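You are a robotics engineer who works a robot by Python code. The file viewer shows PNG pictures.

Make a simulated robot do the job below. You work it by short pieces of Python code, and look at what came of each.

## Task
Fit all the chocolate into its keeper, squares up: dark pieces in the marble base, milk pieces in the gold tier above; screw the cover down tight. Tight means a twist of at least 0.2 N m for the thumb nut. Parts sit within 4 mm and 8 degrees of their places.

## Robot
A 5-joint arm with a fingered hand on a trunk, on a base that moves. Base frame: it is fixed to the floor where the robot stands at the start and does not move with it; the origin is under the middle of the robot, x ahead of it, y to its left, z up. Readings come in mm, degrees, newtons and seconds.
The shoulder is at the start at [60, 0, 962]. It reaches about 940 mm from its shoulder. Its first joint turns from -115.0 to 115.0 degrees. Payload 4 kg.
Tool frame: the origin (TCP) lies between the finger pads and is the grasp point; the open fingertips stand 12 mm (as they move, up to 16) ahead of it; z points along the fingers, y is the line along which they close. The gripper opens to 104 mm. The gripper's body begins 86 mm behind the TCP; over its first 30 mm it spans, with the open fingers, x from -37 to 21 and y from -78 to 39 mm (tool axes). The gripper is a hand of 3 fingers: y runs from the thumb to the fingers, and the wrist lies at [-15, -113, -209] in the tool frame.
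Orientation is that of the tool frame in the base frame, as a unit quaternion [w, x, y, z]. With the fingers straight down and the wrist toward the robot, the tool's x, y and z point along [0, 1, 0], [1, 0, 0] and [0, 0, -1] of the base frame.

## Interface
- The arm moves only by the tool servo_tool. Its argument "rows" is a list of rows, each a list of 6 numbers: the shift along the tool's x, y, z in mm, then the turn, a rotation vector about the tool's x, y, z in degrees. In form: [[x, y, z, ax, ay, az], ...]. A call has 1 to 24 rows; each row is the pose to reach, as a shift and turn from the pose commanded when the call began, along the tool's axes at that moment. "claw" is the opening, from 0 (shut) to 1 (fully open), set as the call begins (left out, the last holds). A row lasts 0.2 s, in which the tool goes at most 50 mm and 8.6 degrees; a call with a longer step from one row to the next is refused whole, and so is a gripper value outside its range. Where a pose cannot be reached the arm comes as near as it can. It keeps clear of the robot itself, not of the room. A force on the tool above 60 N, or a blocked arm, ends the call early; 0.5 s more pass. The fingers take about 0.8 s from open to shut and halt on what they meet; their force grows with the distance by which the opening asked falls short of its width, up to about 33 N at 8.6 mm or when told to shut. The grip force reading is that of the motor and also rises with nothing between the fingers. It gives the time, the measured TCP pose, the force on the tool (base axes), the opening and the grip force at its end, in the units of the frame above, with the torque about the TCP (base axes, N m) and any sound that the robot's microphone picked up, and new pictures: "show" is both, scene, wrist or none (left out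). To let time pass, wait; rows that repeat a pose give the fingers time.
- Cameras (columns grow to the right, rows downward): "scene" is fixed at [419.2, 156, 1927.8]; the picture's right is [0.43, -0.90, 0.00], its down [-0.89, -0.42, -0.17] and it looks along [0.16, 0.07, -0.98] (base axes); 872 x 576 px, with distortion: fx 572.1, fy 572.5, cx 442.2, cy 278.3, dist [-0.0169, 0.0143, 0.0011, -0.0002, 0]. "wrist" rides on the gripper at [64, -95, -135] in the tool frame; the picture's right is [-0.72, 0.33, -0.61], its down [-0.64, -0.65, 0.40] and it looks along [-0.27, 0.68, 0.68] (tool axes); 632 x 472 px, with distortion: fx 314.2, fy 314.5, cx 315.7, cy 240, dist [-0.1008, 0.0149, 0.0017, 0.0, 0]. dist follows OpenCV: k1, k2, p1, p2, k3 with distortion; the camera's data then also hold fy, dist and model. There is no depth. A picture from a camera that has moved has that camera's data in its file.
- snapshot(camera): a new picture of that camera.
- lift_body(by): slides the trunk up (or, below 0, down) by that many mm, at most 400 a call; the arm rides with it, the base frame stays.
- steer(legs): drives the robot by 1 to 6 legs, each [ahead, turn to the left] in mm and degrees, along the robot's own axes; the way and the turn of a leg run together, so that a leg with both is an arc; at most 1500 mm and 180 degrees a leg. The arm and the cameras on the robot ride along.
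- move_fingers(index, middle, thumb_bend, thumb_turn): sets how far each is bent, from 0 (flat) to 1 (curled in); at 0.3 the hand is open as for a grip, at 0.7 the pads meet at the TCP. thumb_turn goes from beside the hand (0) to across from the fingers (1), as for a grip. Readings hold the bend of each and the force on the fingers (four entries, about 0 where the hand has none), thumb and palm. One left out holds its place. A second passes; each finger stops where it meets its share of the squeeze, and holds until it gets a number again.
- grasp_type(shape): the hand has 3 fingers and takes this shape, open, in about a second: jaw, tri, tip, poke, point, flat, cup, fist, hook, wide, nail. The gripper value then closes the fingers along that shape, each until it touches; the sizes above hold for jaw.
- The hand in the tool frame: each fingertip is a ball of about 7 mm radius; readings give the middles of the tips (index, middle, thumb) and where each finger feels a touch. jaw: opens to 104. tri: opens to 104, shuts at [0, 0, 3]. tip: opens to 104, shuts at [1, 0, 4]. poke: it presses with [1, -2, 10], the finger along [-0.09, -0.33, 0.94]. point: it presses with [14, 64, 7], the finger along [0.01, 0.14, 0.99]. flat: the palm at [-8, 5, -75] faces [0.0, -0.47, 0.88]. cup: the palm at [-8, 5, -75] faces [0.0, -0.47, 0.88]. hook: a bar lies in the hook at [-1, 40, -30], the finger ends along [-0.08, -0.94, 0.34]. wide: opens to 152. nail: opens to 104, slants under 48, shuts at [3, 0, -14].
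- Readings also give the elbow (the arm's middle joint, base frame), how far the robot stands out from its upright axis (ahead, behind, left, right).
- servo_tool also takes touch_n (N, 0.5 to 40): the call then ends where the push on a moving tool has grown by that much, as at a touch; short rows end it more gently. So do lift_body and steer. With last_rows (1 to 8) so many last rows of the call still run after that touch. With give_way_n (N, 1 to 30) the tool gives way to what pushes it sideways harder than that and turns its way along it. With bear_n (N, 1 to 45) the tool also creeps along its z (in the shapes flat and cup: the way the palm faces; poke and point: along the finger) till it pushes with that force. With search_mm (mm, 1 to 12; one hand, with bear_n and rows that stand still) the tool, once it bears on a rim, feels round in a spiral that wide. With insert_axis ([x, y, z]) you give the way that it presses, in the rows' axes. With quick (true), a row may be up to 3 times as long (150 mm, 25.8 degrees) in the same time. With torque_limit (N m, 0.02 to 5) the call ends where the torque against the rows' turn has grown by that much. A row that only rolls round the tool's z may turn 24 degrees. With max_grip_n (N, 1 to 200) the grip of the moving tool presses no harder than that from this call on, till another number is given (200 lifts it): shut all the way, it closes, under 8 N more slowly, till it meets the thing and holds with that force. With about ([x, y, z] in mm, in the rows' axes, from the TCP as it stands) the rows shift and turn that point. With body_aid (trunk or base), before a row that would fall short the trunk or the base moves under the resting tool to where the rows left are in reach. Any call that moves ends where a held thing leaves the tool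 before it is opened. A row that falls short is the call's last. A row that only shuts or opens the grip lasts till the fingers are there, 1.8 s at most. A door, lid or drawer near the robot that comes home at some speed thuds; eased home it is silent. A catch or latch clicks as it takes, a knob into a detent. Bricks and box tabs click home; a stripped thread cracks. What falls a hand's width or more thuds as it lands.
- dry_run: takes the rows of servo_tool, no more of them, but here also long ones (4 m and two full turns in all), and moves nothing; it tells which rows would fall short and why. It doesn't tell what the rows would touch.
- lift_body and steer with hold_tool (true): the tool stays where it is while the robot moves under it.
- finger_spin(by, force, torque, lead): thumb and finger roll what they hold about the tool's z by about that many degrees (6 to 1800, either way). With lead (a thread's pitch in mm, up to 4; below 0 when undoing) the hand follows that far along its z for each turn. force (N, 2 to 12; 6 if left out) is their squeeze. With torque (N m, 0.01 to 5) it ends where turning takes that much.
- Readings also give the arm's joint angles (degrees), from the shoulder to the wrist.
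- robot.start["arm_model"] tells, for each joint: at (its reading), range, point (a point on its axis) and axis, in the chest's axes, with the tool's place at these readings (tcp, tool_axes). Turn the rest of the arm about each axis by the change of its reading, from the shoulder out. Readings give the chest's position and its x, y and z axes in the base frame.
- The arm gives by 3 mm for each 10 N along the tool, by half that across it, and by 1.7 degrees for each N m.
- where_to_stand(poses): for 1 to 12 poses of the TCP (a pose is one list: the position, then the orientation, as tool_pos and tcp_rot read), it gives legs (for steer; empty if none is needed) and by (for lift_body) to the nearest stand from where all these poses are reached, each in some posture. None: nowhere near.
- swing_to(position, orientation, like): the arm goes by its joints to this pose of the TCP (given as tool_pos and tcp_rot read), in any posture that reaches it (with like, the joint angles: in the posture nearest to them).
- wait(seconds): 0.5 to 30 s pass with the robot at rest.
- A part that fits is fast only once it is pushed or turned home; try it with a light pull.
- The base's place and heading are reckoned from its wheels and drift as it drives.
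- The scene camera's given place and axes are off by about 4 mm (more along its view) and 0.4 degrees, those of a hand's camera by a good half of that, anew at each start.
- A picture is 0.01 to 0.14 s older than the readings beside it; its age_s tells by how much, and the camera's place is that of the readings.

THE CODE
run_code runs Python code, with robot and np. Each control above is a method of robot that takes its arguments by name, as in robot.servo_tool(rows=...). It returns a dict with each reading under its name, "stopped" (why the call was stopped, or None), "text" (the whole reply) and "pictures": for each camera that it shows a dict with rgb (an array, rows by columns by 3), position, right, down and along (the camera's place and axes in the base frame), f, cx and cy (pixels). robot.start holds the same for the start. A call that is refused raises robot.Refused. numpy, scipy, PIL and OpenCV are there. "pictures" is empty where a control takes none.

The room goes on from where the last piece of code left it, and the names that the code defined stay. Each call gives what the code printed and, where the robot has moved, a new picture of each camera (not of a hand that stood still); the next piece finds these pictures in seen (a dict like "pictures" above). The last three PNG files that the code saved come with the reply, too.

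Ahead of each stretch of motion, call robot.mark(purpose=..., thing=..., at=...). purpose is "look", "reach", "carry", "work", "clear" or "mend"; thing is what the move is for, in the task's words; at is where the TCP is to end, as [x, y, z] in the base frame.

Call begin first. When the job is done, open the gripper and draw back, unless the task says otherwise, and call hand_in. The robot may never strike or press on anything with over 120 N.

Request:
begin()

```text
The code runs in /workdir/runs/start0.
time_s: 0.0
tool_pos: [576.3, -349.9, 1019.9]
tcp_rot: [0.002, 0.886, 0.463, -0.005]
force: [-0.3, 0.3, 0.2]
torque: [-0.02, 0.0, 0.04]
width: 103.7
finger_force: 0.1
shape: jaw
bend: [0.3, 0.3, 0.3, 0.97]
finger forces: [0.0, 0.0, 0.1, 0.0, 0.0, 0.0]
fingertips: [[5.5, 58.4, 3.1], [-11.1, 58.1, 4.6], [-0.2, -58.8, 2.0]]
joint angles: [35.4, 20.8, 0.0, 81.2, 0.0, 41.0, -0.8]
elbow: [185.9, -90.5, 1266.0]
trunk travel left (down, up): [-475.0, 515.0]
robot x, y, heading: [1.9, -1.3, 0.1]
stands out: [639.0, 286.0, 326.0, 409.0]
chest position: [-0.8, 0.4, 961.5]
chest axes: [[1.0, 0.0, 0.0], [0.0, 1.0, 0.0], [0.0, 0.0, 1.0]]
at 0 s; pictures: scene, wrist
```

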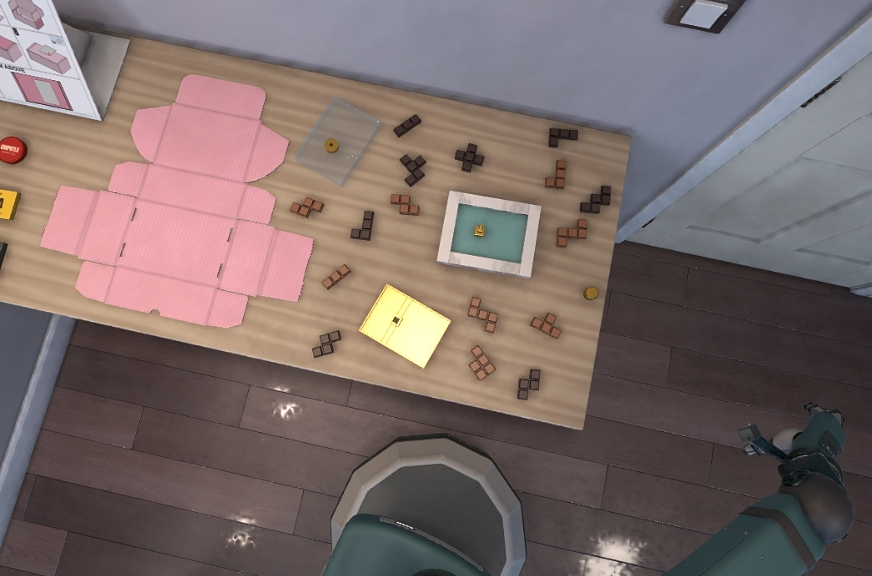

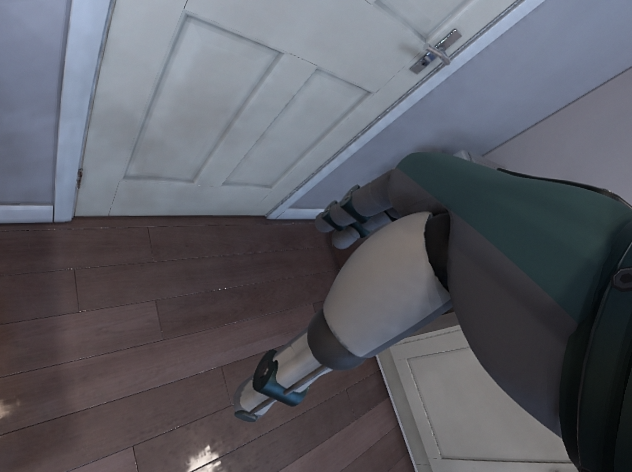

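```python
import cv2, numpy as np, os
from PIL import Image
s=robot.start
for k,v in s.items():
    if k not in('pictures','text'): print(k,v)
P=s['pictures']
for c in P:
    print(c,{k:v for k,v in P[c].items() if k!='rgb'})
im=P['scene']['rgb']
def crop(im,x0,y0,x1,y1,sc,name):
    c=cv2.resize(np.ascontiguousarray(im[y0:y1,x0:x1]),None,fx=sc,fy=sc,interpolation=cv2.INTER_CUBIC)
    Image.fromarray(c).save(name)
crop(im,280,80,640,420,4,'a.png')
print(os.getcwd(),os.listdir('.'))
print([m for m in dir(robot) if not m.startswith('_')])
```

```text
stopped None
time_s 0.0
tool_pos [576.3, -349.9, 1019.9]
tcp_rot [0.002, 0.886, 0.463, -0.005]
force [-0.3, 0.3, 0.2]
torque [-0.02, 0.0, 0.04]
width 103.7
finger_force 0.1
shape jaw
bend [0.3, 0.3, 0.3, 0.97]
finger forces [0.0, 0.0, 0.1, 0.0, 0.0, 0.0]
fingertips [[5.5, 58.4, 3.1], [-11.1, 58.1, 4.6], [-0.2, -58.8, 2.0]]
joint angles [35.4, 20.8, 0.0, 81.2, 0.0, 41.0, -0.8]
elbow [185.9, -90.5, 1266.0]
trunk travel left (down, up) [-475.0, 515.0]
robot x, y, heading [1.9, -1.3, 0.1]
stands out [639.0, 286.0, 326.0, 409.0]
chest position [-0.8, 0.4, 961.5]
chest axes [[1.0, 0.0, 0.0], [0.0, 1.0, 0.0], [0.0, 0.0, 1.0]]
arm_model {'at': [35.41, 20.8, 0.0, 81.19, 0.0, 41.0, -0.84], 'range': [[-112.0, 112.0], [-18.0, 155.0], [0.0, 0.0], [2.0, 147.0], [0.0, 0.0], [-115.0, 115.0], [-172.0, 172.0]], 'point': [[60.0, 0.0, -99.9], [60.0, 0.0, 0.1], [89.4, -20.9, 95.2], [186.7, -90.1, 304.0], [283.5, -158.9, 317.0], [475.7, -295.6, 266.9], [510.1, -320.0, 211.0]], 'axis': [[0.0, 0.0, -1.0], [0.5794, 0.815, 0.0], [0.0, 0.0, 0.0], [0.5794, 0.815, 0.0], [0.0, 0.0, 0.0], [0.5794, 0.815, 0.0], [0.4906, -0.3487, -0.7986]], 'slides': [False, False, False, False, False, False, False], 'tcp': [576.5, -349.3, 57.6], 'tool_axes': [[0.5698, 0.8217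, -0.0088], [0.8218, -0.5698, 0.0], [-0.005, -0.0073, -1.0]]}
scene {'position': array([ 419.2,  156. , 1927.8]), 'right': array([ 0.4305, -0.9026,  0.    ]), 'down': array([-0.8889, -0.424 , -0.1733]), 'along': array([ 0.1564,  0.0746, -0.9849]), 'f': 572.1, 'cx': 442.2, 'cy': 278.3, 'fy': 572.5, 'dist': array([-0.0169,  0.0143,  0.0011, -0.0002,  0.    ]), 'model': 'radial', 'age_s': 0.025}
wrist {'position': array([ 536.4, -244.1, 1154.5]), 'right': array([-0.1381, -0.7729,  0.6193]), 'down': array([-0.9035, -0.1577, -0.3983]), 'along': array([ 0.4056, -0.6147, -0.6766]), 'f': 314.2, 'cx': 315.7, 'cy': 240.0, 'fy': 314.5, 'dist': array([-0.1008,  0.0149,  0.0017,  0.    ,  0.    ]), 'model': 'radial', 'age_s': 0.036}
/workdir/runs/start0 ['now.json', '.link', '.new', 'a.png', '.mark', '.shown', 'printed.txt', 'pics']
['Refused', 'start']
at 0 s; pictures: a.png
```

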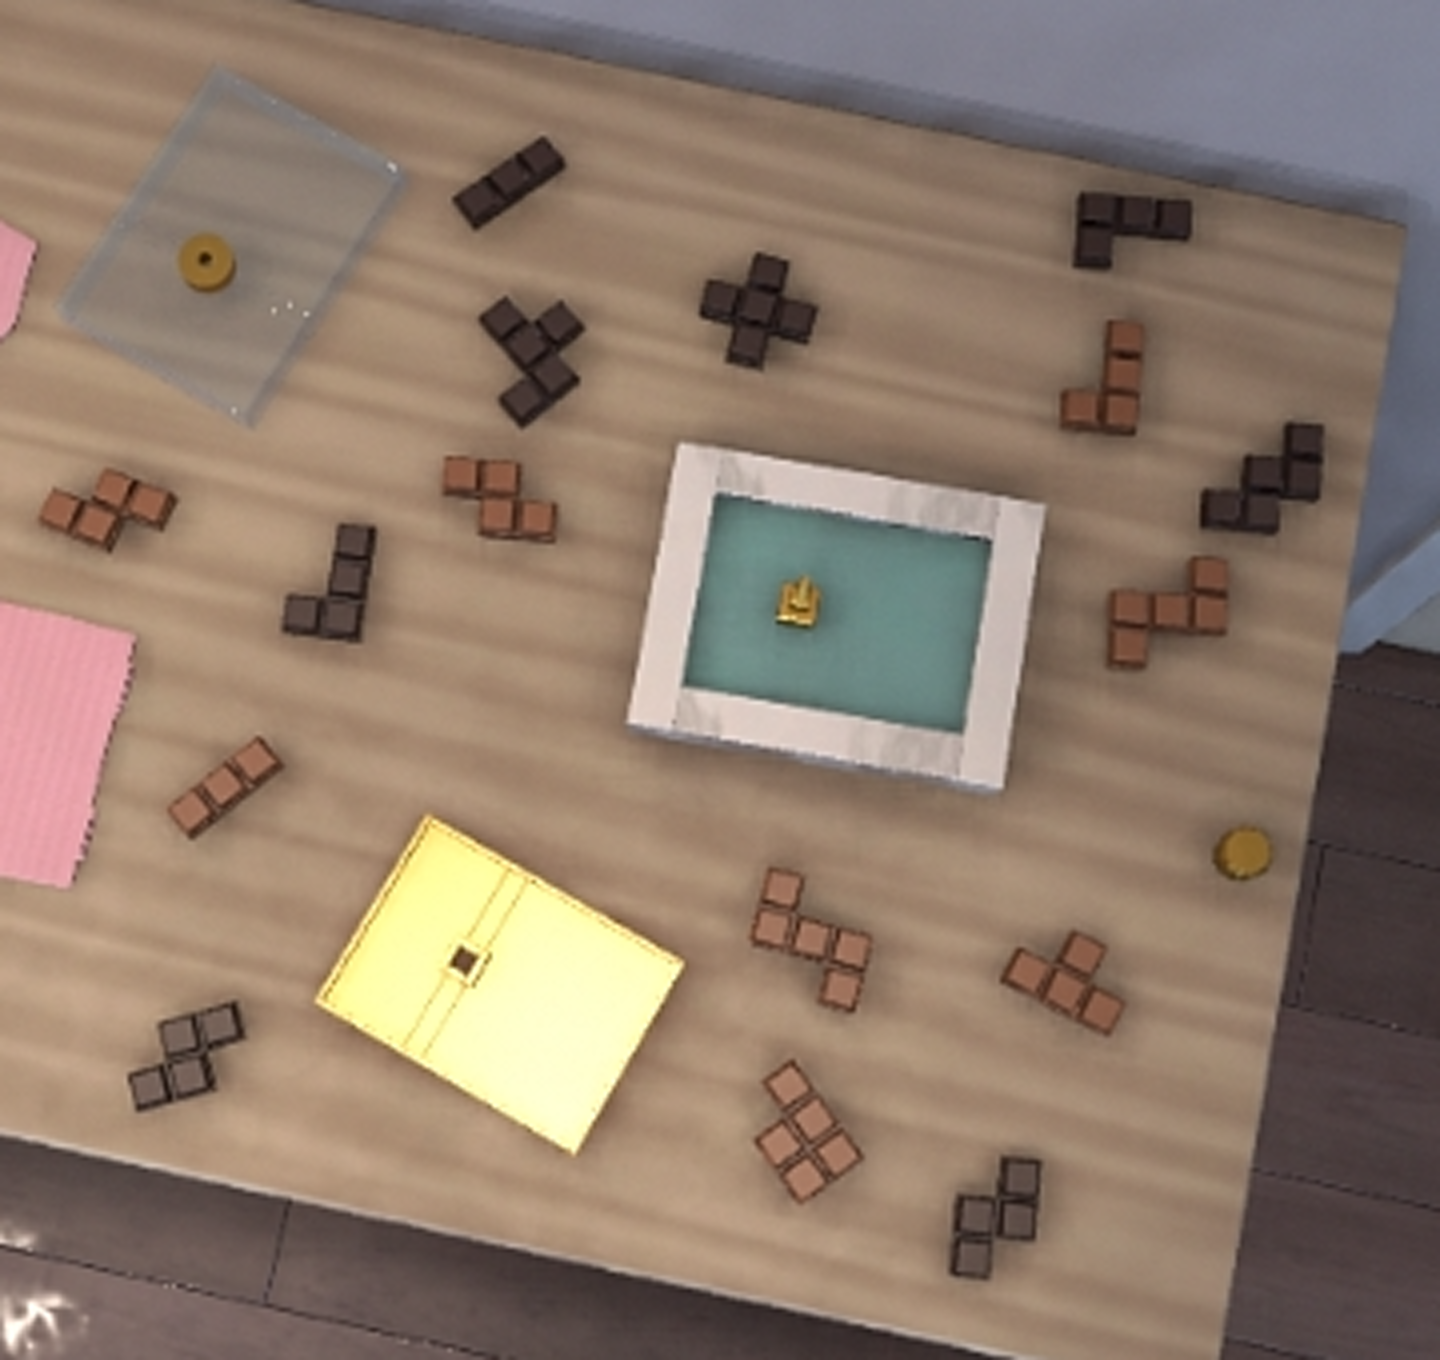

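```python
lib = r'''
import cv2, numpy as np
from PIL import Image
from scipy.spatial.transform import Rotation as Rot
from scipy.optimize import least_squares
def crop(im,x0,y0,x1,y1,sc,name):
    c=cv2.resize(np.ascontiguousarray(im[y0:y1,x0:x1]),None,fx=sc,fy=sc,interpolation=cv2.INTER_CUBIC)
    Image.fromarray(c).save(name)
def orth(M):
    u,s,vt=np.linalg.svd(M); return u@vt
class Cam:
    def __init__(s,p=None):
        if p is None: return
        s.R=orth(np.array([p['right'],p['down'],p['along']],float).T); s.t=np.array(p['position'],float)
        s.f=p['f']; s.fy=p['fy']; s.cx=p['cx']; s.cy=p['cy']; s.d=np.array(p['dist'],float); s.im=p['rgb']
    def copy(s):
        c=Cam(); c.__dict__.update(s.__dict__); c.R=s.R.copy(); c.t=s.t.copy(); return c
    def proj(s,X):
        X=np.asarray(X,float); q=(X-s.t)@s.R
        x=q[...,0]/q[...,2]; y=q[...,1]/q[...,2]; r2=x*x+y*y
        k1,k2,p1,p2,k3=s.d; k=1+k1*r2+k2*r2*r2+k3*r2**3
        xd=x*k+2*p1*x*y+p2*(r2+2*x*x); yd=y*k+p1*(r2+2*y*y)+2*p2*x*y
        return np.stack([xd*s.f+s.cx,yd*s.fy+s.cy],-1)
    def ray(s,uv):
        uv=np.asarray(uv,float); xd=(uv[...,0]-s.cx)/s.f; yd=(uv[...,1]-s.cy)/s.fy
        x=xd.copy(); y=yd.copy(); k1,k2,p1,p2,k3=s.d
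        for i in range(25):
            r2=x*x+y*y; k=1+k1*r2+k2*r2*r2+k3*r2**3
            x=(xd-2*p1*x*y-p2*(r2+2*x*x))/k; y=(yd-p1*(r2+2*y*y)-2*p2*x*y)/k
        return np.stack([x,y,np.ones_like(x)],-1)@s.R.T
    def hit(s,uv,z):
        r=s.ray(uv); t=(z-s.t[2])/r[...,2]; return s.t+r*t[...,None]
def q2R(q): return Rot.from_quat([q[1],q[2],q[3],q[0]]).as_matrix()
def R2q(R):
    x,y,z,w=Rot.from_matrix(R).as_quat(); return [w,x,y,z]
def Rz(a): return Rot.from_euler('z',a,degrees=True).as_matrix()
def Ry(a): return Rot.from_euler('y',a,degrees=True).as_matrix()
def Rx(a): return Rot.from_euler('x',a,degrees=True).as_matrix()
def rv(v): return Rot.from_rotvec(np.asarray(v,float),degrees=True).as_matrix()
def tov(R): return Rot.from_matrix(R).as_rotvec(degrees=True)
def wrap(a,m=360): return (a+m/2)%m-m/2
def rectify(cam,c,yaw,z,w,h,s):
    # picture with right = yaw-90 direction, up = yaw direction; s px per mm
    u=(np.arange(int(w*s))+.5)/s-w/2; v=(np.arange(int(h*s))+.5)/s-h/2
    U,V=np.meshgrid(u,v); a=np.radians(yaw)
    X=np.stack([c[0]+U*np.sin(a)-V*np.cos(a),c[1]-U*np.cos(a)-V*np.sin(a),np.full_like(U,z)],-1)
    p=cam.proj(X).astype(np.float32)
    o=cv2.remap(np.ascontiguousarray(cam.im),p[...,0],p[...,1],cv2.INTER_CUBIC)
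    o[((X-cam.t)@cam.R)[...,2]<=1]=0
    return o
def save(im,n): Image.fromarray(np.clip(im,0,255).astype(np.uint8)).save(n)
'''
open('lib.py','w').write(lib); exec(lib)
sc0=Cam(P['scene']); wc0=Cam(P['wrist'])
np.set_printoptions(precision=2,suppress=True,linewidth=160)
for z in (750,850,900):
    print(z)
    for n,uv in dict(FR=(582,429),BR=(631,136),F=(0,301),B=(130,38),tray=(490,234),a=(458,203),b=(527.5,214.5),c=(521,263),d=(451,251.5)).items():
        print(n,sc0.hit(uv,z),end='; ')
    print()
print('floor', [sc0.hit(uv,0) for uv in [(620,241),(872,295),(75,318),(0,530)]])
print('wristfloor',[wc0.hit(uv,0) for uv in [(0,223),(265,217),(320,220),(378,355),(415,470)]])
crop(im,300,380,872,576,2.5,'a.png')
crop(P['wrist']['rgb'],200,130,520,440,3,'b.png')
```

```text
750
FR [ 450.7  -138.89  750.  ]; BR [1070.59    7.86  750.  ]; F [ 166.63 1057.18  750.  ]; B [ 801.46 1123.66  750.  ]; tray [735.91 194.78 750.  ]; a [768.5  285.12 750.  ]; b [809.36 140.4  750.  ]; c [707.   109.82 750.  ]; d [665.98 253.15 750.  ]; 
850
FR [ 448.03 -113.85  850.  ]; BR [1015.28   20.44  850.  ]; F [188.08 980.66 850.  ]; B [ 769.  1041.5  850. ]; tray [709.02 191.49 850.  ]; a [738.84 274.15 850.  ]; b [776.23 141.72 850.  ]; c [682.56 113.74 850.  ]; d [645.03 244.9  850.  ]; 
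900
FR [ 446.69 -101.33  900.  ]; BR [987.63  26.73 900.  ]; F [198.8  942.41 900.  ]; B [ 752.78 1000.42  900.  ]; tray [695.57 189.84 900.  ]; a [724.01 268.67 900.  ]; b [759.67 142.39 900.  ]; c [670.34 115.7  900.  ]; d [634.55 240.78 900.  ]; 
floor [array([1109.46, -197.9 ,    0.  ]), array([ 1307.46, -1050.16,     0.  ]), array([  66.23, 1368.43,    0.  ]), array([-613.76, 1223.62,    0.  ])]
wristfloor [array([1065.71,  -19.71,    0.  ]), array([1299.7 , -982.11,    0.  ]), array([ 1364.76, -1349.08,     0.  ]), array([  605.93, -1611.95,     0.  ]), array([   25.29, -1724.93,     0.  ])]
at 0 s; pictures: a.png, b.png
```

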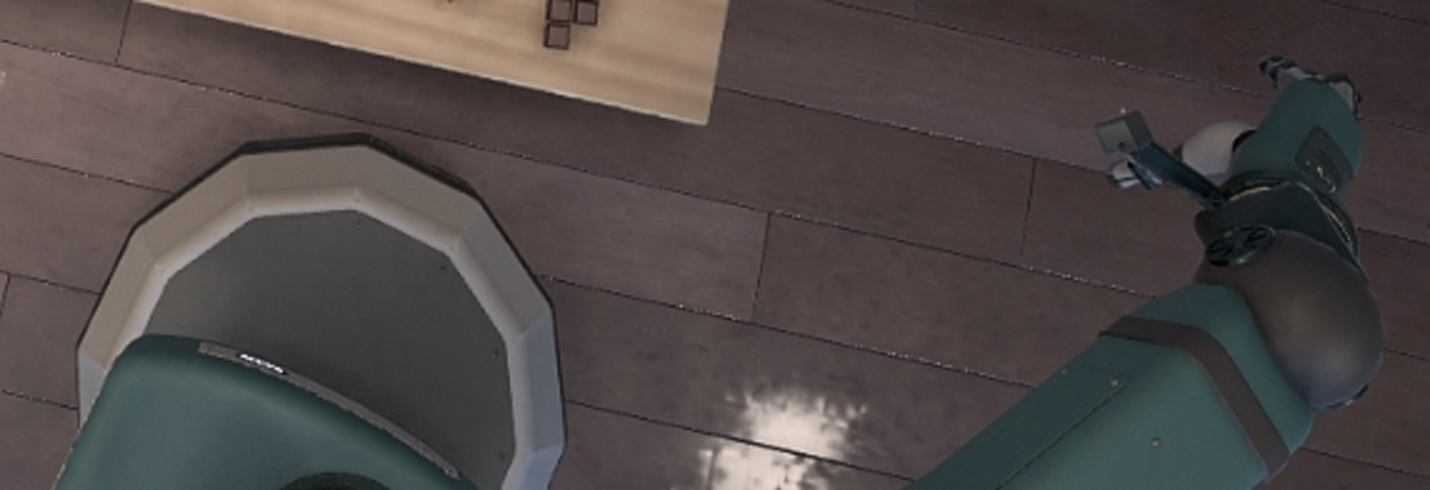

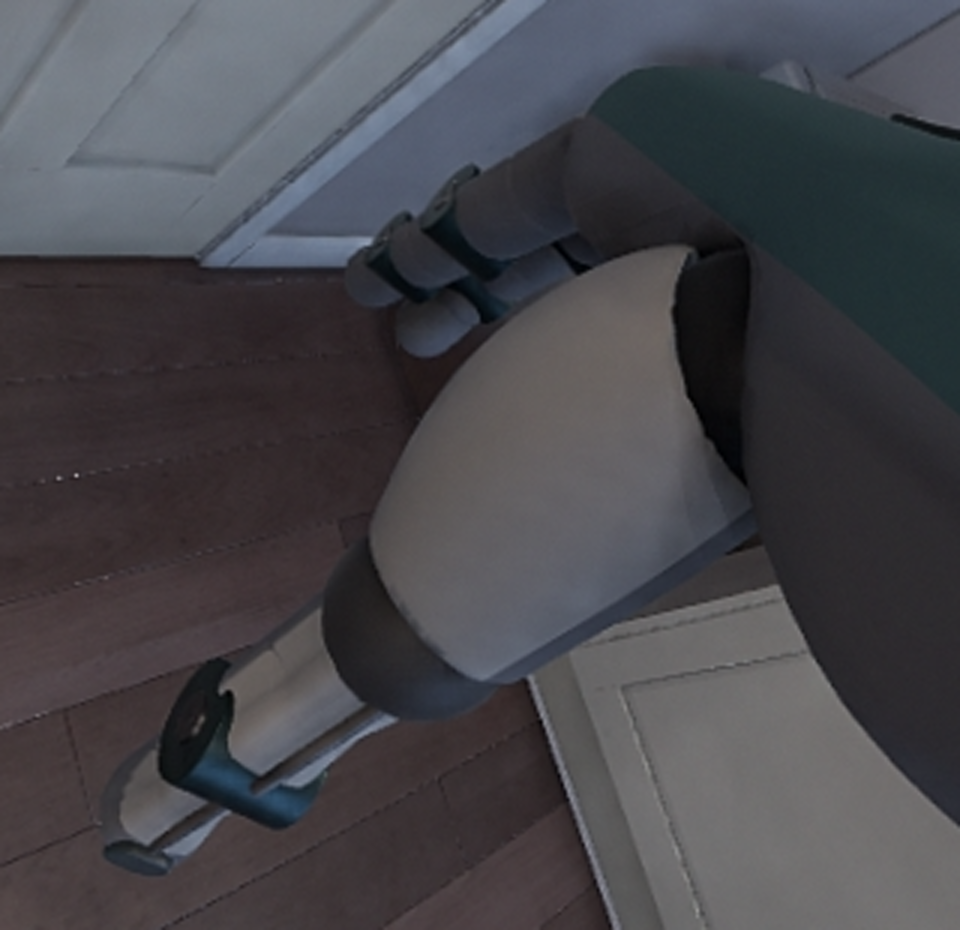

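```python
raw={
'dI':[(478,205),(511,180),(544,157)],
'dF':[(502,317),(528,346),(560,321),(555,376),(523,402)],
'dX':[(761,306),(770,270),(722,298),(798,319),(748,345)],
'dL1':[(1098,210),(1137,214),(1174,216),(1095,247)],
'dW':[(1304,440),(1300,478),(1263,474),(1260,512),(1221,507)],
'dL2':[(355,540),(349,577),(342,615),(304,612)],
'dS1':[(222,1022),(181,1036),(190,1075),(150,1086)],
'dS2':[(1021,1176),(1018,1218),(975,1214),(972,1256)],
'mS1':[(62,510),(97,525),(116,489),(152,505)],
'mS2':[(461,473),(500,476),(497,514),(537,519)],
'mI':[(190,812),(224,787),(257,761)],
'mL':[(1125,335),(1123,372),(1120,410),(1081,407)],
'mZ1':[(1210,574),(1209,612),(1170,610),(1130,607),(1128,645)],
'mZ2':[(782,887),(773,927),(812,937),(852,948),(842,988)],
'mT':[(1027,970),(1064,990),(1102,1010),(1083,952)],
'mP':[(788,1083),(813,1117),(838,1152),(779,1142),(804,1178)]}
c2p=lambda c:(np.array(c,float)+.5)/4-.5+[280,80]
Z0=830
def R2(a): a=np.radians(a); return np.array([[np.cos(a),-np.sin(a)],[np.sin(a),np.cos(a)]])
tr=sc0.hit(c2p([(714,492),(992,540),(964,732),(684,686)]),Z0)[:,:2]
e=(tr[0]-tr[1])+(tr[3]-tr[2]); tyaw=np.degrees(np.arctan2(e[1],e[0]))-90
print('tray',tr.mean(0),tyaw,np.linalg.norm(e)/2,np.linalg.norm(tr[0]-tr[3]+tr[1]-tr[2])/2)
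print('post',R2(-tyaw)@(sc0.hit(c2p((798,608)),Z0)[:2]-tr.mean(0)))
pieces={}
for n,cs in raw.items():
    X=sc0.hit(c2p(cs),Z0)[:,:2]
    d=X[1]-X[0]; a=np.degrees(np.arctan2(d[1],d[0])); a=tyaw+wrap(a-tyaw,90)
    g=np.round((X-X[0])@R2(a)/19.5)
    gc=g-g.mean(0); Xc=X-X.mean(0)
    zc=((Xc[:,0]+1j*Xc[:,1])*np.conj(gc[:,0]+1j*gc[:,1])).sum()/(gc**2).sum()
    pieces[n]=dict(g=g.astype(int),c=X.mean(0),yaw=np.degrees(np.angle(zc)))
    az=np.degrees(np.arctan2(X.mean(0)[1],X.mean(0)[0]-60))
    print(n,X.mean(0),'T',R2(-13.3)@X.mean(0),'yaw-tray %.1f'%(pieces[n]['yaw']-tyaw),'pitch %.2f'%abs(zc),'az-tray %.1f'%(az-tyaw),g.astype(int).tolist())
# tray grid: i (ahead) -2..2, j (left) -3..3, post at (0,1)
cells={(i,j) for i in range(-2,3) for j in range(-3,4)}-{(0,1)}
def rot(g,k): return np.round(g@R2(90*k).T).astype(int)
def solve(names):
    pl={}
    for n in names:
        seen_=set(); pl[n]=[]
        for k in range(4):
            g=rot(pieces[n]['g'],k)
            for i in range(-6,7):
                for j in range(-7,8):
                    s=frozenset(map(tuple,(g+[i,j]).tolist()))
                    if s<=cells and s not in seen_: seen_.add(s); pl[n].append((s,k,(i,j)))
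    out=[]
    def rec(free,left,cur):
        if not left: out.append(dict(cur)); return
        c=min(free)
        for n in left:
            for s,k,o in pl[n]:
                if c in s and s<=free:
                    cur[n]=(s,k,o); rec(free-s,[m for m in left if m!=n],cur); del cur[n]
    rec(frozenset(cells),names,{}); return out
sold=solve([n for n in raw if n[0]=='d']); solm=solve([n for n in raw if n[0]=='m'])
print(len(sold),len(solm))
def show(s):
    m={c:n for n in s for c in s[n][0]}
    for i in range(2,-3,-1): print(' '.join('%-3s'%m.get((i,j),' ##')[1:] for j in range(3,-4,-1)))
for S in (sold,solm):
    u={}
    for s in S: u.setdefault(frozenset(v[0] for v in s.values()),s)
    print(len(u),'distinct')
    for s in list(u.values())[:8]: show(s); print({n:round(wrap(90*v[1]-(pieces[n]['yaw']-tyaw))) for n,v in s.items()})
```

```text
tray [716.43 194.76] 15.657777030871145 139.6499623381769 99.49504836425285
post [-1.57 19.97]
dI [850.97 440.94] T [929.58 233.35] yaw-tray -42.1 pitch 21.29 az-tray 13.5 [[0, 0], [1, 0], [2, 0]]
dF [772.75 389.89] T [841.71 201.66] yaw-tray -39.6 pitch 20.82 az-tray 13.0 [[0, 0], [0, -1], [1, -1], [0, -2], [-1, -2]]
dX [843.55 296.92] T [889.23  94.9 ] yaw-tray -6.3 pitch 20.45 az-tray 5.1 [[0, 0], [1, 0], [0, 1], [0, -1], [-1, 0]]
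dL1 [966.29 147.72] T [974.36 -78.54] yaw-tray 5.0 pitch 19.75 az-tray -6.4 [[0, 0], [0, -1], [0, -2], [-1, 0]]
dW [870.12  27.93] T [ 853.21 -172.99] yaw-tray 3.7 pitch 19.60 az-tray -13.7 [[0, 0], [-1, 0], [-1, 1], [-2, 1], [-2, 2]]
dL2 [621.59 424.17] T [702.5 269.8] yaw-tray 2.7 pitch 19.56 az-tray 21.4 [[0, 0], [-1, 0], [-2, 0], [-2, 1]]
dS1 [384.29 385.24] T [462.6 286.5] yaw-tray 25.5 pitch 20.03 az-tray 34.3 [[0, 0], [0, 1], [-1, 1], [-1, 2]]
dS2 [481.86   4.78] T [ 470.03 -106.2 ] yaw-tray 3.6 pitch 19.88 az-tray -15.0 [[0, 0], [-1, 0], [-1, 1], [-2, 1]]
mS1 [608.23 546.51] T [717.64 391.93] yaw-tray -13.8 pitch 20.17 az-tray 29.3 [[0, 0], [0, -1], [1, -1], [1, -2]]
mS2 [697.73 372.63] T [764.74 202.12] yaw-tray 4.7 pitch 20.08 az-tray 14.6 [[0, 0], [0, -1], [-1, -1], [-1, -2]]
mI [507.63 428.65] T [592.63 300.37] yaw-tray -41.8 pitch 20.33 az-tray 28.1 [[0, 0], [1, 0], [2, 0]]
mL [884.84 120.13] T [888.74 -86.64] yaw-tray 4.5 pitch 20.03 az-tray -7.4 [[0, 0], [-1, 0], [-2, 0], [-2, 1]]
mZ1 [788.07  47.37] T [ 777.83 -135.2 ] yaw-tray 5.8 pitch 19.61 az-tray -11.9 [[0, 0], [-1, 0], [-1, 1], [-1, 2], [-2, 2]]
mZ2 [564.19 138.76] T [580.98   5.24] yaw-tray -5.1 pitch 19.85 az-tray -0.3 [[0, 0], [-1, 0], [-1, -1], [-1, -2], [-2, -2]]
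mT [598.46  18.6 ] T [ 586.68 -119.58] yaw-tray -18.4 pitch 20.29 az-tray -13.7 [[0, 0], [0, -1], [0, -2], [1, -1]]
mP [477.4 102.7] T [488.22  -9.88] yaw-tray -44.5 pitch 20.14 az-tray -1.8 [[0, 0], [0, -1], [0, -2], [-1, -1], [-1, -2]]
1 1
1 distinct
L2  L2  S1  S1  X   L1  L1 
L2  S1  S1  X   X   X   L1 
L2  S2  ##  W   X   F   L1 
S2  S2  W   W   F   F   F  
S2  W   W   I   I   I   F  
{'dF': 40, 'dI': 132, 'dW': -4, 'dS2': -4, 'dL1': -95, 'dX': 6, 'dL2': 177, 'dS1': -25}
1 distinct
T   S2  S2  P   P   P   I  
T   T   S2  S2  P   P   I  
T   Z2  ##  Z1  Z1  S1  I  
L   Z2  Z2  Z2  Z1  S1  S1 
L   L   L   Z2  Z1  Z1  S1 
{'mS1': 104, 'mZ1': 84, 'mZ2': 5, 'mL': -95, 'mI': 42, 'mT': -72, 'mP': 44, 'mS2': -5}
at 0 s; pictures: none, as the robot has not moved
```

```python
lib2=r'''
AM=robot.start['arm_model']
JI=[0,1,3,5,6]
def fk(q):
    R=np.eye(3); t=np.zeros(3)
    for i,a in zip(JI,q):
        Ri=rv(np.array(AM['axis'][i])/np.linalg.norm(AM['axis'][i])*(a-AM['at'][i])); p=np.array(AM['point'][i])
        t=t+R@(p-Ri@p); R=R@Ri
    return R@np.array(AM['tcp'])+t, R@orth(np.array(AM['tool_axes']).T)
_TA=orth(np.array(AM['tool_axes']).T)
AX=_TA.T@np.array(AM['axis'][6]); AX/=np.linalg.norm(AX)
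WR=_TA.T@(np.array(AM['point'][5])-np.array(AM['tcp']))
R0=np.array([[0,1,0],[1,0,0],[0,0,-1.]]).T
B0=np.degrees(np.arctan2(AX[1],AX[2]))
_p=[np.array(AM['point'][i]) for i in (1,3,5)]
L1=np.linalg.norm(_p[1]-_p[0]); L2=np.linalg.norm(_p[2]-_p[1])
def _lean(v): return np.degrees(np.arctan2(np.hypot(v[0],v[1]),v[2]))
O2=AM['at'][1]-_lean(_p[1]-_p[0]); O4=AM['at'][3]-(_lean(_p[2]-_p[1])-_lean(_p[1]-_p[0])); O6=AM['at'][5]-(_lean(np.array(AM['axis'][6]))-_lean(_p[2]-_p[1]))
def ori(az,beta,rho): return Rz(az)@Ry(B0-beta)@R0@rv(AX*rho)
def pose5(p,beta,rho,sh):
    # reachable orientation at TCP p for a shoulder at sh
    o=-ori(0,beta,rho)@WR; d=np.array(p[:2])-sh[:2]
    az=np.degrees(np.arctan2(d[1],d[0])-np.arcsin(o[1]/np.linalg.norm(d)))
    return ori(az,beta,rho),az
def par5(p,R,sh):
    w=np.array(p)+R@WR; d=w[:2]-sh[:2]; az=np.degrees(np.arctan2(d[1],d[0]))
    a=Rz(-az)@R@AX; beta=np.degrees(np.arctan2(a[0],-a[2]))
    rho=tov(ori(az,beta,0).T@R)@AX
    return az,beta,rho,np.degrees(np.arcsin(a[1]))
def joints(p,beta,rho,sh,hd):
    R,az=pose5(p,beta,rho,sh); w=np.array(p)+R@WR-sh; r=np.hypot(w[0],w[1]); D=np.hypot(r,w[2])
    c=(D*D-L1*L1-L2*L2)/(2*L1*L2)
    if abs(c)>1: return None
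    e=np.degrees(np.arccos(c)); l1=np.degrees(np.arctan2(r,w[2])-np.arctan2(L2*np.sin(np.radians(e)),L1+L2*c))
    return np.array([wrap(hd-az),l1+O2,e+O4,180-beta-l1-e+O6,rho])
def grasp_ori(psi,theta,alpha=0): return Rz(psi)@R0@Rx(alpha)@Ry(theta)
def shoulder(r):
    A=orth(np.array(r['chest axes']).T); return np.array(r['chest position'])+A@[60,0,0],np.degrees(np.arctan2(A[1,0],A[0,0]))
def R2(a): a=np.radians(a); return np.array([[np.cos(a),-np.sin(a)],[np.sin(a),np.cos(a)]])
def torows(poses,p0,Rc):
    return [[float(x) for x in list(Rc.T@(p-p0))+list(tov(Rc.T@R))] for p,R in poses]
'''
open('lib2.py','w').write(lib2); exec(lib2)
print(AX,WR,B0,L1,L2,O2,O4,O6)
r0=robot.start; sh,hd=shoulder(r0); p0=np.array(r0['tool_pos']); Rc=q2R(r0['tcp_rot'])
a=par5(p0,Rc,sh); print(a, joints(p0,a[1],a[2],sh,hd))
# camera in the tool frame
CT_R=Rc.T@wc0.R; CT_t=Rc.T@(wc0.t-p0); print(CT_R.T,CT_t)
def camat(p,R):
    c=wc0.copy(); c.R=R@CT_R; c.t=p+R@CT_t; return c
def simview(p,R,name,zt=820):
    c=camat(p,R); uv=np.stack(np.meshgrid(np.arange(632.),np.arange(472.)),-1)
    X=c.hit(uv,zt); T=X[...,:2]@R2(13.3); on=(T[...,0]>408)&(T[...,0]<1010)&(T[...,1]>-220)&(c.ray(uv)[...,2]<0)
    q=sc0.proj(X).astype(np.float32); o=cv2.remap(np.ascontiguousarray(sc0.im),q[...,0],q[...,1],cv2.INTER_LINEAR)
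    F=c.hit(uv,0)[...,:2]@R2(13.3); o[~on]=0; o[(~on)&(F[...,0]>408)&(F[...,1]>-220)&(F[...,0]<1030)&(c.ray(uv)[...,2]<0)]=(0,0,200)
    save(o,name); return c.t
for i,(p,b,rh) in enumerate([((400,0,980),25,0),((370,40,970),30,15),((350,100,980),30,20)]):
    p=np.array(p,float); R,az=pose5(p,b,rh,sh)
    print(joints(p,b,rh,sh+[0,0,150],hd), simview(p,R,'v%d.png'%i))
    print(robot.dry_run(rows=torows([(p,R)],p0,Rc))['text'])
```

```text
[0.  0.6 0.8] [ -15.15 -113.43 -209.18] 37.00059438089583 341.359209631145 356.5496599353308 -6.293492205618637 12.310893593349249 -6.0224239674863185
(np.float64(-35.40567453859224), np.float64(36.942446416538075), np.float64(-0.8380425695503014), np.float64(-0.13556381474049298)) [35.46 21.01 80.72 41.32 -0.84]
[[-0.72  0.33 -0.61]
 [-0.64 -0.65  0.41]
 [-0.27  0.68  0.68]] [  62.63  -93.31 -135.18]
[  2.62  -4.04 143.33  15.7    0.  ] [ 339.76   65.45 1131.63]
would fall short: row 1 (row 1: joint 2 at its end (1 is at the shoulder); short by 11.0 mm and 1.0 degrees; the last pose is in reach with the trunk moved by 50.0 mm; with body_aid the robot looks for a place from which the rows are in reach)
fingertips at the last pose, as now bent (base frame): [[456.0, 4.0, 965.0], [456.0, -13.0, 963.0], [342.0, 3.0, 990.0]]
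[ -2.91  -9.55 153.2    6.35  15.  ] [ 304.8    95.49 1123.53]
would fall short: row 1 (row 1: the arm can't take that pose from this posture; short by 333.0 mm and 22.0 degrees; the last pose is in reach with the trunk moved by -350.0 mm; with body_aid the robot looks for a place from which the rows are in reach)
fingertips at the last pose, as now bent (base frame): [[427.0, 38.0, 960.0], [425.0, 21.0, 956.0], [312.0, 50.0, 975.0]]
[-14.   -12.77 153.96   8.8   20.  ] [ 280.11  140.82 1136.05]
would fall short: row 1 (row 1: the arm can't take that pose from this posture; short by 413.0 mm and 30.0 degrees; the last pose is in reach with the trunk moved by -350.0 mm; with body_aid the robot looks for a place from which the rows are in reach)
fingertips at the last pose, as now bent (base frame): [[407.0, 105.0, 969.0], [407.0, 88.0, 965.0], [291.0, 103.0, 986.0]]
at 0 s; pictures: scene, wrist, v0.png, v1.png, v2.png
```

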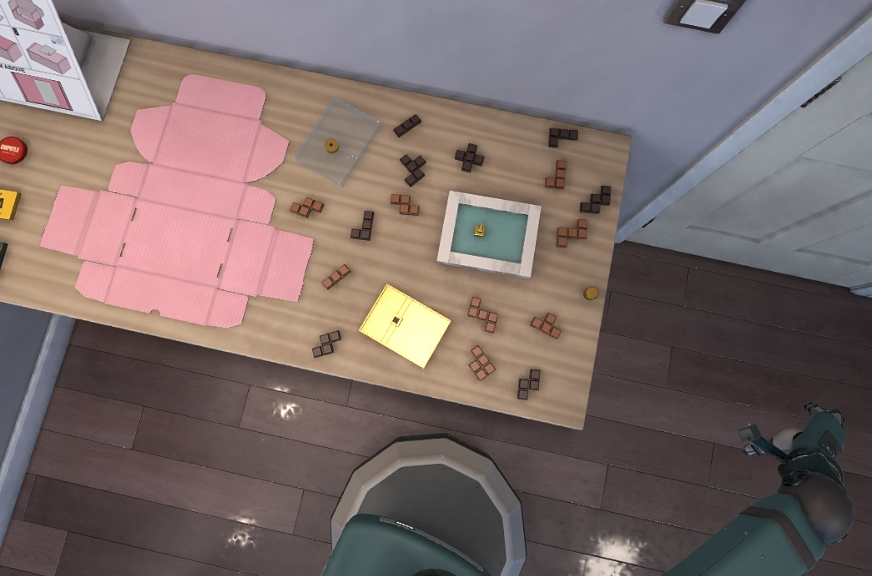

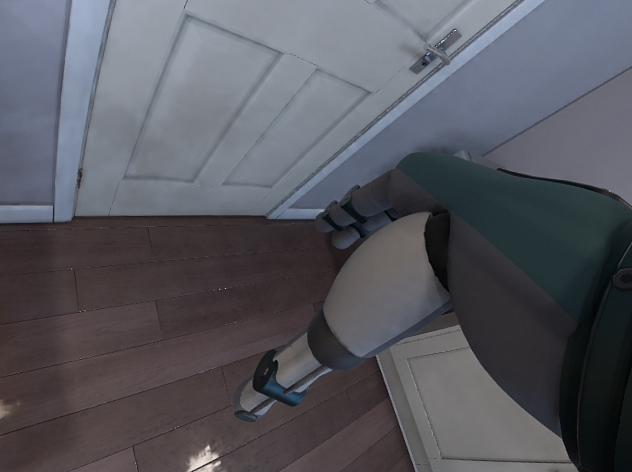

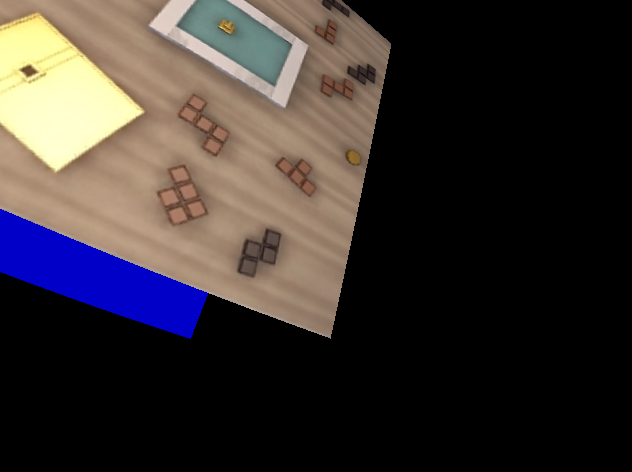

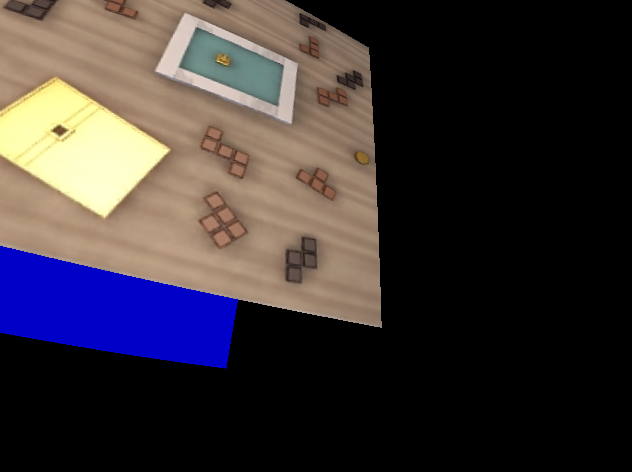

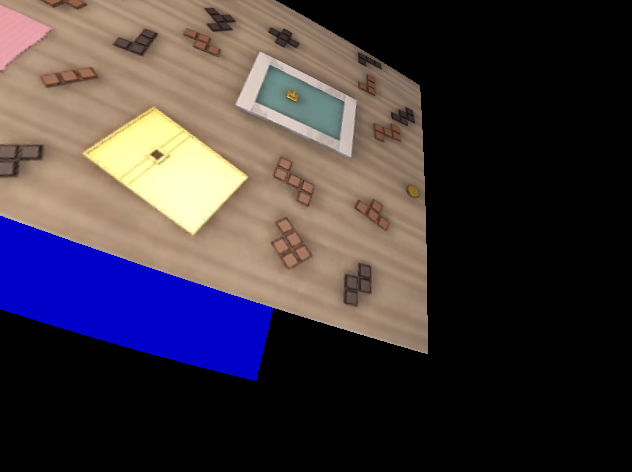

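```python
lib3=r'''
import pickle
LOG=[]
class St: pass
S=St()
def upd(r,tag=''):
    S.r=r; S.p=np.array(r['tool_pos'],float); S.R=q2R(r['tcp_rot']); S.sh,S.hd=shoulder(r)
    S.az,S.beta,S.rho,S.oop=par5(S.p,S.R,S.sh)
    LOG.append((tag,{k:v for k,v in r.items()}))
    return r
def brief(r=None):
    r=r or S.r
    print('t',r['time_s'],'p',r['tool_pos'],'az %.1f b %.1f rho %.1f oop %.2f'%(S.az,S.beta,S.rho,S.oop),'F',r['force'],'w',r['width'],'ff',r['finger_force'],'stop',r['stopped'],'base',r['robot x, y, heading'],'ch',r['chest position'])
def path5(wps,v=40,w=7.0,rad=30,acc=14,vend=None,start=None):
    # wps: (x,y,z,beta,rho); rounded corners; eased speed
    W=[np.array(list(S.p)+[S.beta,S.rho]) if start is None else np.array(start,float)]+[np.array(x,float) for x in wps]
    pts=[W[0]]
    for i in range(1,len(W)-1):
        a,b,c=W[i-1],W[i],W[i+1]; la=np.linalg.norm((a-b)[:3])+1e-6; lc=np.linalg.norm((c-b)[:3])+1e-6
        A=b+(a-b)*min(.5,rad/la); C=b+(c-b)*min(.5,rad/lc)
        pts+=[(1-t)**2*A+2*t*(1-t)*b+t*t*C for t in np.linspace(0,1,12)]
    pts.append(W[-1]); D=[]
    for a,b in zip(pts[:-1],pts[1:]):
        n=max(1,int(np.linalg.norm(b-a)/3)); D+=[a+(b-a)*k/n for k in range(n)]
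    D=np.array(D+[pts[-1]]); Rs=[pose5(d[:3],d[3],d[4],S.sh)[0] for d in D]
    ds=[max(np.linalg.norm((D[i+1]-D[i])[:3]),np.linalg.norm(tov(Rs[i].T@Rs[i+1]))*v/w,1e-6) for i in range(len(D)-1)]
    s=np.r_[0,np.cumsum(ds)]; L=s[-1]
    for n in range(1,80):
        k=np.arange(n); st=np.minimum(np.minimum((k+.7)*acc,(n-1-k)*acc+(vend or .5*acc)),v)
        if st.sum()>=L: break
    ss=np.cumsum(st*L/st.sum()); out=[]
    for x in ss:
        d=np.array([np.interp(x,s,D[:,j]) for j in range(5)]); out.append((d[:3],pose5(d[:3],d[3],d[4],S.sh)[0],d))
    return out
def check(path):
    ok=True
    for p,R,d in path:
        q=joints(p,d[3],d[4],S.sh,S.hd)
        if q is None or abs(q[0])>112 or q[1]<-17.5 or q[2]>146.5 or q[2]<13 or abs(q[3])>114 or abs(q[4])>171: print('limit',d,q); ok=False
    return ok
def go(wps,v=40,w=7.0,rad=30,acc=14,vend=None,hold=0,**kw):
    path=path5(wps,v,w,rad,acc,vend); assert check(path); path=path+[path[-1]]*hold; assert len(path)<=24,len(path)
    r=robot.servo_tool(rows=torows([(p,R) for p,R,d in path],S.p,S.R),**kw); upd(r,'go'); brief()
    if r['stopped'] or 'short' in r['text'] or 'sound' in r['text']: print(r['text'])
    return r
def mark(purpose,thing,at): robot.mark(purpose=purpose,thing=thing,at=[round(float(x),1) for x in at[:3]])
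VIEWS=[]
def snap(cam='wrist',tag=''):
    r=robot.snapshot(camera=cam); p=r['pictures'][cam]; c=Cam(p); c.p=S.p.copy(); c.Rt=S.R.copy(); c.tag=tag; c.kind=cam; c.rd=S.r; c.stand=getattr(S,'stand',0)
    VIEWS.append(c); return c
'''
open('lib3.py','w').write(lib3); exec(lib3)
upd(robot.start)
mark('reach','dark chocolate S piece',(405,-5,985))
upd(robot.lift_body(by=80)); brief()
upd(robot.grasp_type(shape='tip')); print(S.r['text'])
go([(405,-5,985,27,0)],claw=0.45)
print(S.r['text'])
w1=snap('wrist'); s1=snap('scene')
```

```text
t 1.5 p [578.5, -348.7, 1098.7] az -35.1 b 36.9 rho -0.6 oop -0.31 F [0.2, 0.3, 0.2] w 103.7 ff 0.0 stop None base [1.9, -1.3, 0.1] ch [-0.2, -0.5, 1040.7]
time_s: 2.4
tool_pos: [578.3, -348.7, 1099.2]
tcp_rot: [0.002, 0.886, 0.463, -0.005]
force: [-0.1, -0.4, -0.4]
torque: [-0.03, 0.0, 0.02]
width: 97.7
finger_force: 0.0
shape: tip
bend: [0.31, 0.9, 0.3, 0.97]
finger forces: [0.1, 0.1, 0.0, 0.0, 0.0, 0.0]
fingertips: [[-0.2, 58.7, 2.6], [-9.9, -4.1, -43.2], [-0.2, -58.8, 2.0]]
joint angles: [35.4, 20.8, 0.0, 81.2, 0.0, 41.0, -0.8]
elbow: [186.3, -89.8, 1347.4]
trunk travel left (down, up): [-555.0, 435.0]
robot x, y, heading: [1.9, -1.3, 0.1]
stands out: [635.0, 286.0, 326.0, 393.0]
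chest position: [-0.3, -0.5, 1040.7]
chest axes: [[1.0, 0.0, 0.0], [0.0, 1.0, 0.0], [0.0, 0.0, 1.0]]
t 5.7 p [402.0, -7.1, 984.0] az -3.6 b 27.2 rho -0.2 oop -0.11 F [-0.2, 1.1, 0.4] w 46.4 ff 0.1 stop None base [1.9, -1.3, 0.1] ch [-0.4, -0.4, 1040.7]
time_s: 5.7
tool_pos: [402.0, -7.1, 984.0]
tcp_rot: [-0.061, 0.725, 0.683, -0.06]
force: [-0.2, 1.1, 0.4]
torque: [-0.02, -0.01, -0.02]
width: 46.4
finger_force: 0.1
shape: tip
bend: [0.51, 0.93, 0.52, 1.0]
finger forces: [0.1, 0.0, 0.0, 0.0, 0.0, 0.0]
fingertips: [[0.0, 29.9, 4.2], [-8.9, -3.8, -47.5], [-0.5, -31.0, 2.8]]
joint angles: [3.7, -14.3, 0.0, 138.8, 0.0, 28.3, -0.3]
elbow: [12.8, 2.8, 1381.3]
joints allow a turn about the tool's z of: [0.0, 0.0]
trunk travel left (down, up): [-555.0, 435.0]
robot x, y, heading: [1.9, -1.3, 0.1]
stands out: [460.0, 286.0, 326.0, 326.0]
chest position: [-0.4, -0.4, 1040.7]
chest axes: [[1.0, 0.0, 0.0001], [0.0, 1.0, -0.0001], [-0.0001, 0.0001, 1.0]]
at 6 s; pictures: scene, wrist
```

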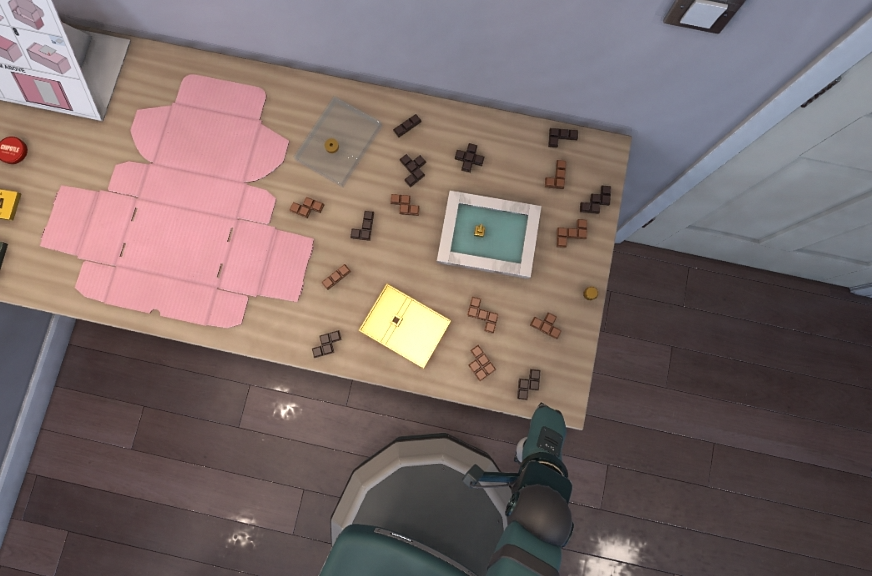

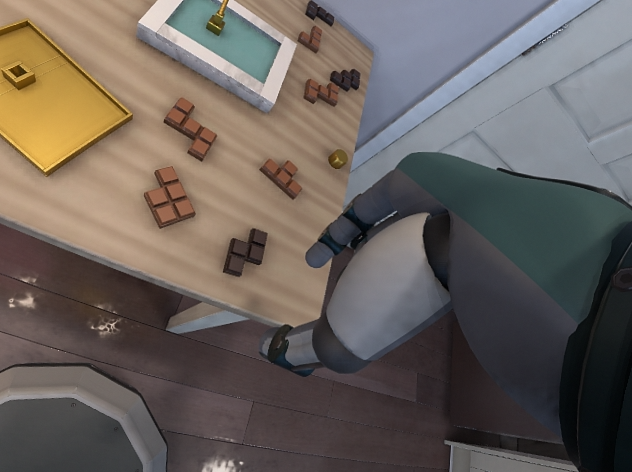

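```python
print(S.R.T@(w1.t-S.p), tov(CT_R.T@S.R.T@w1.R))
for c in (Cam(seen['wrist']),): print(c.t, w1.t)
for tag,r in LOG:
    q=[r['joint angles'][i] for i in JI]; p,R=fk(q); print(tag,np.array(r['tool_pos'])-p-np.array(r['chest position']), np.array(r['tool_pos'])-p, tov(q2R(r['tcp_rot'])@R.T), r['elbow'])
crop(w1.im,0,0,380,300,4,'a.png')
crop(w1.im,130,150,350,380,6,'b.png')
```

```text
[  62.59  -94.9  -135.74] [-0.05  0.11  0.07]
[ 335.5   60.1 1133.7] [ 335.5   60.1 1133.7]
 [ 0.55 -1.13  0.88] [ -0.25  -0.73 962.38] [-0.08  0.12 -0.06] [185.9, -90.5, 1266.0]
 [2.15 0.97 0.48] [   1.95    0.47 1041.18] [-0.08  0.12 -0.06] [186.3, -89.8, 1347.4]
 [2.05 0.97 0.98] [   1.75    0.47 1041.68] [-0.08  0.12 -0.06] [186.3, -89.8, 1347.4]
go [0.23 0.48 0.68] [  -0.17    0.08 1041.38] [-0.07  0.02  0.03] [12.8, 2.8, 1381.3]
at 6 s; pictures: a.png, b.png
```

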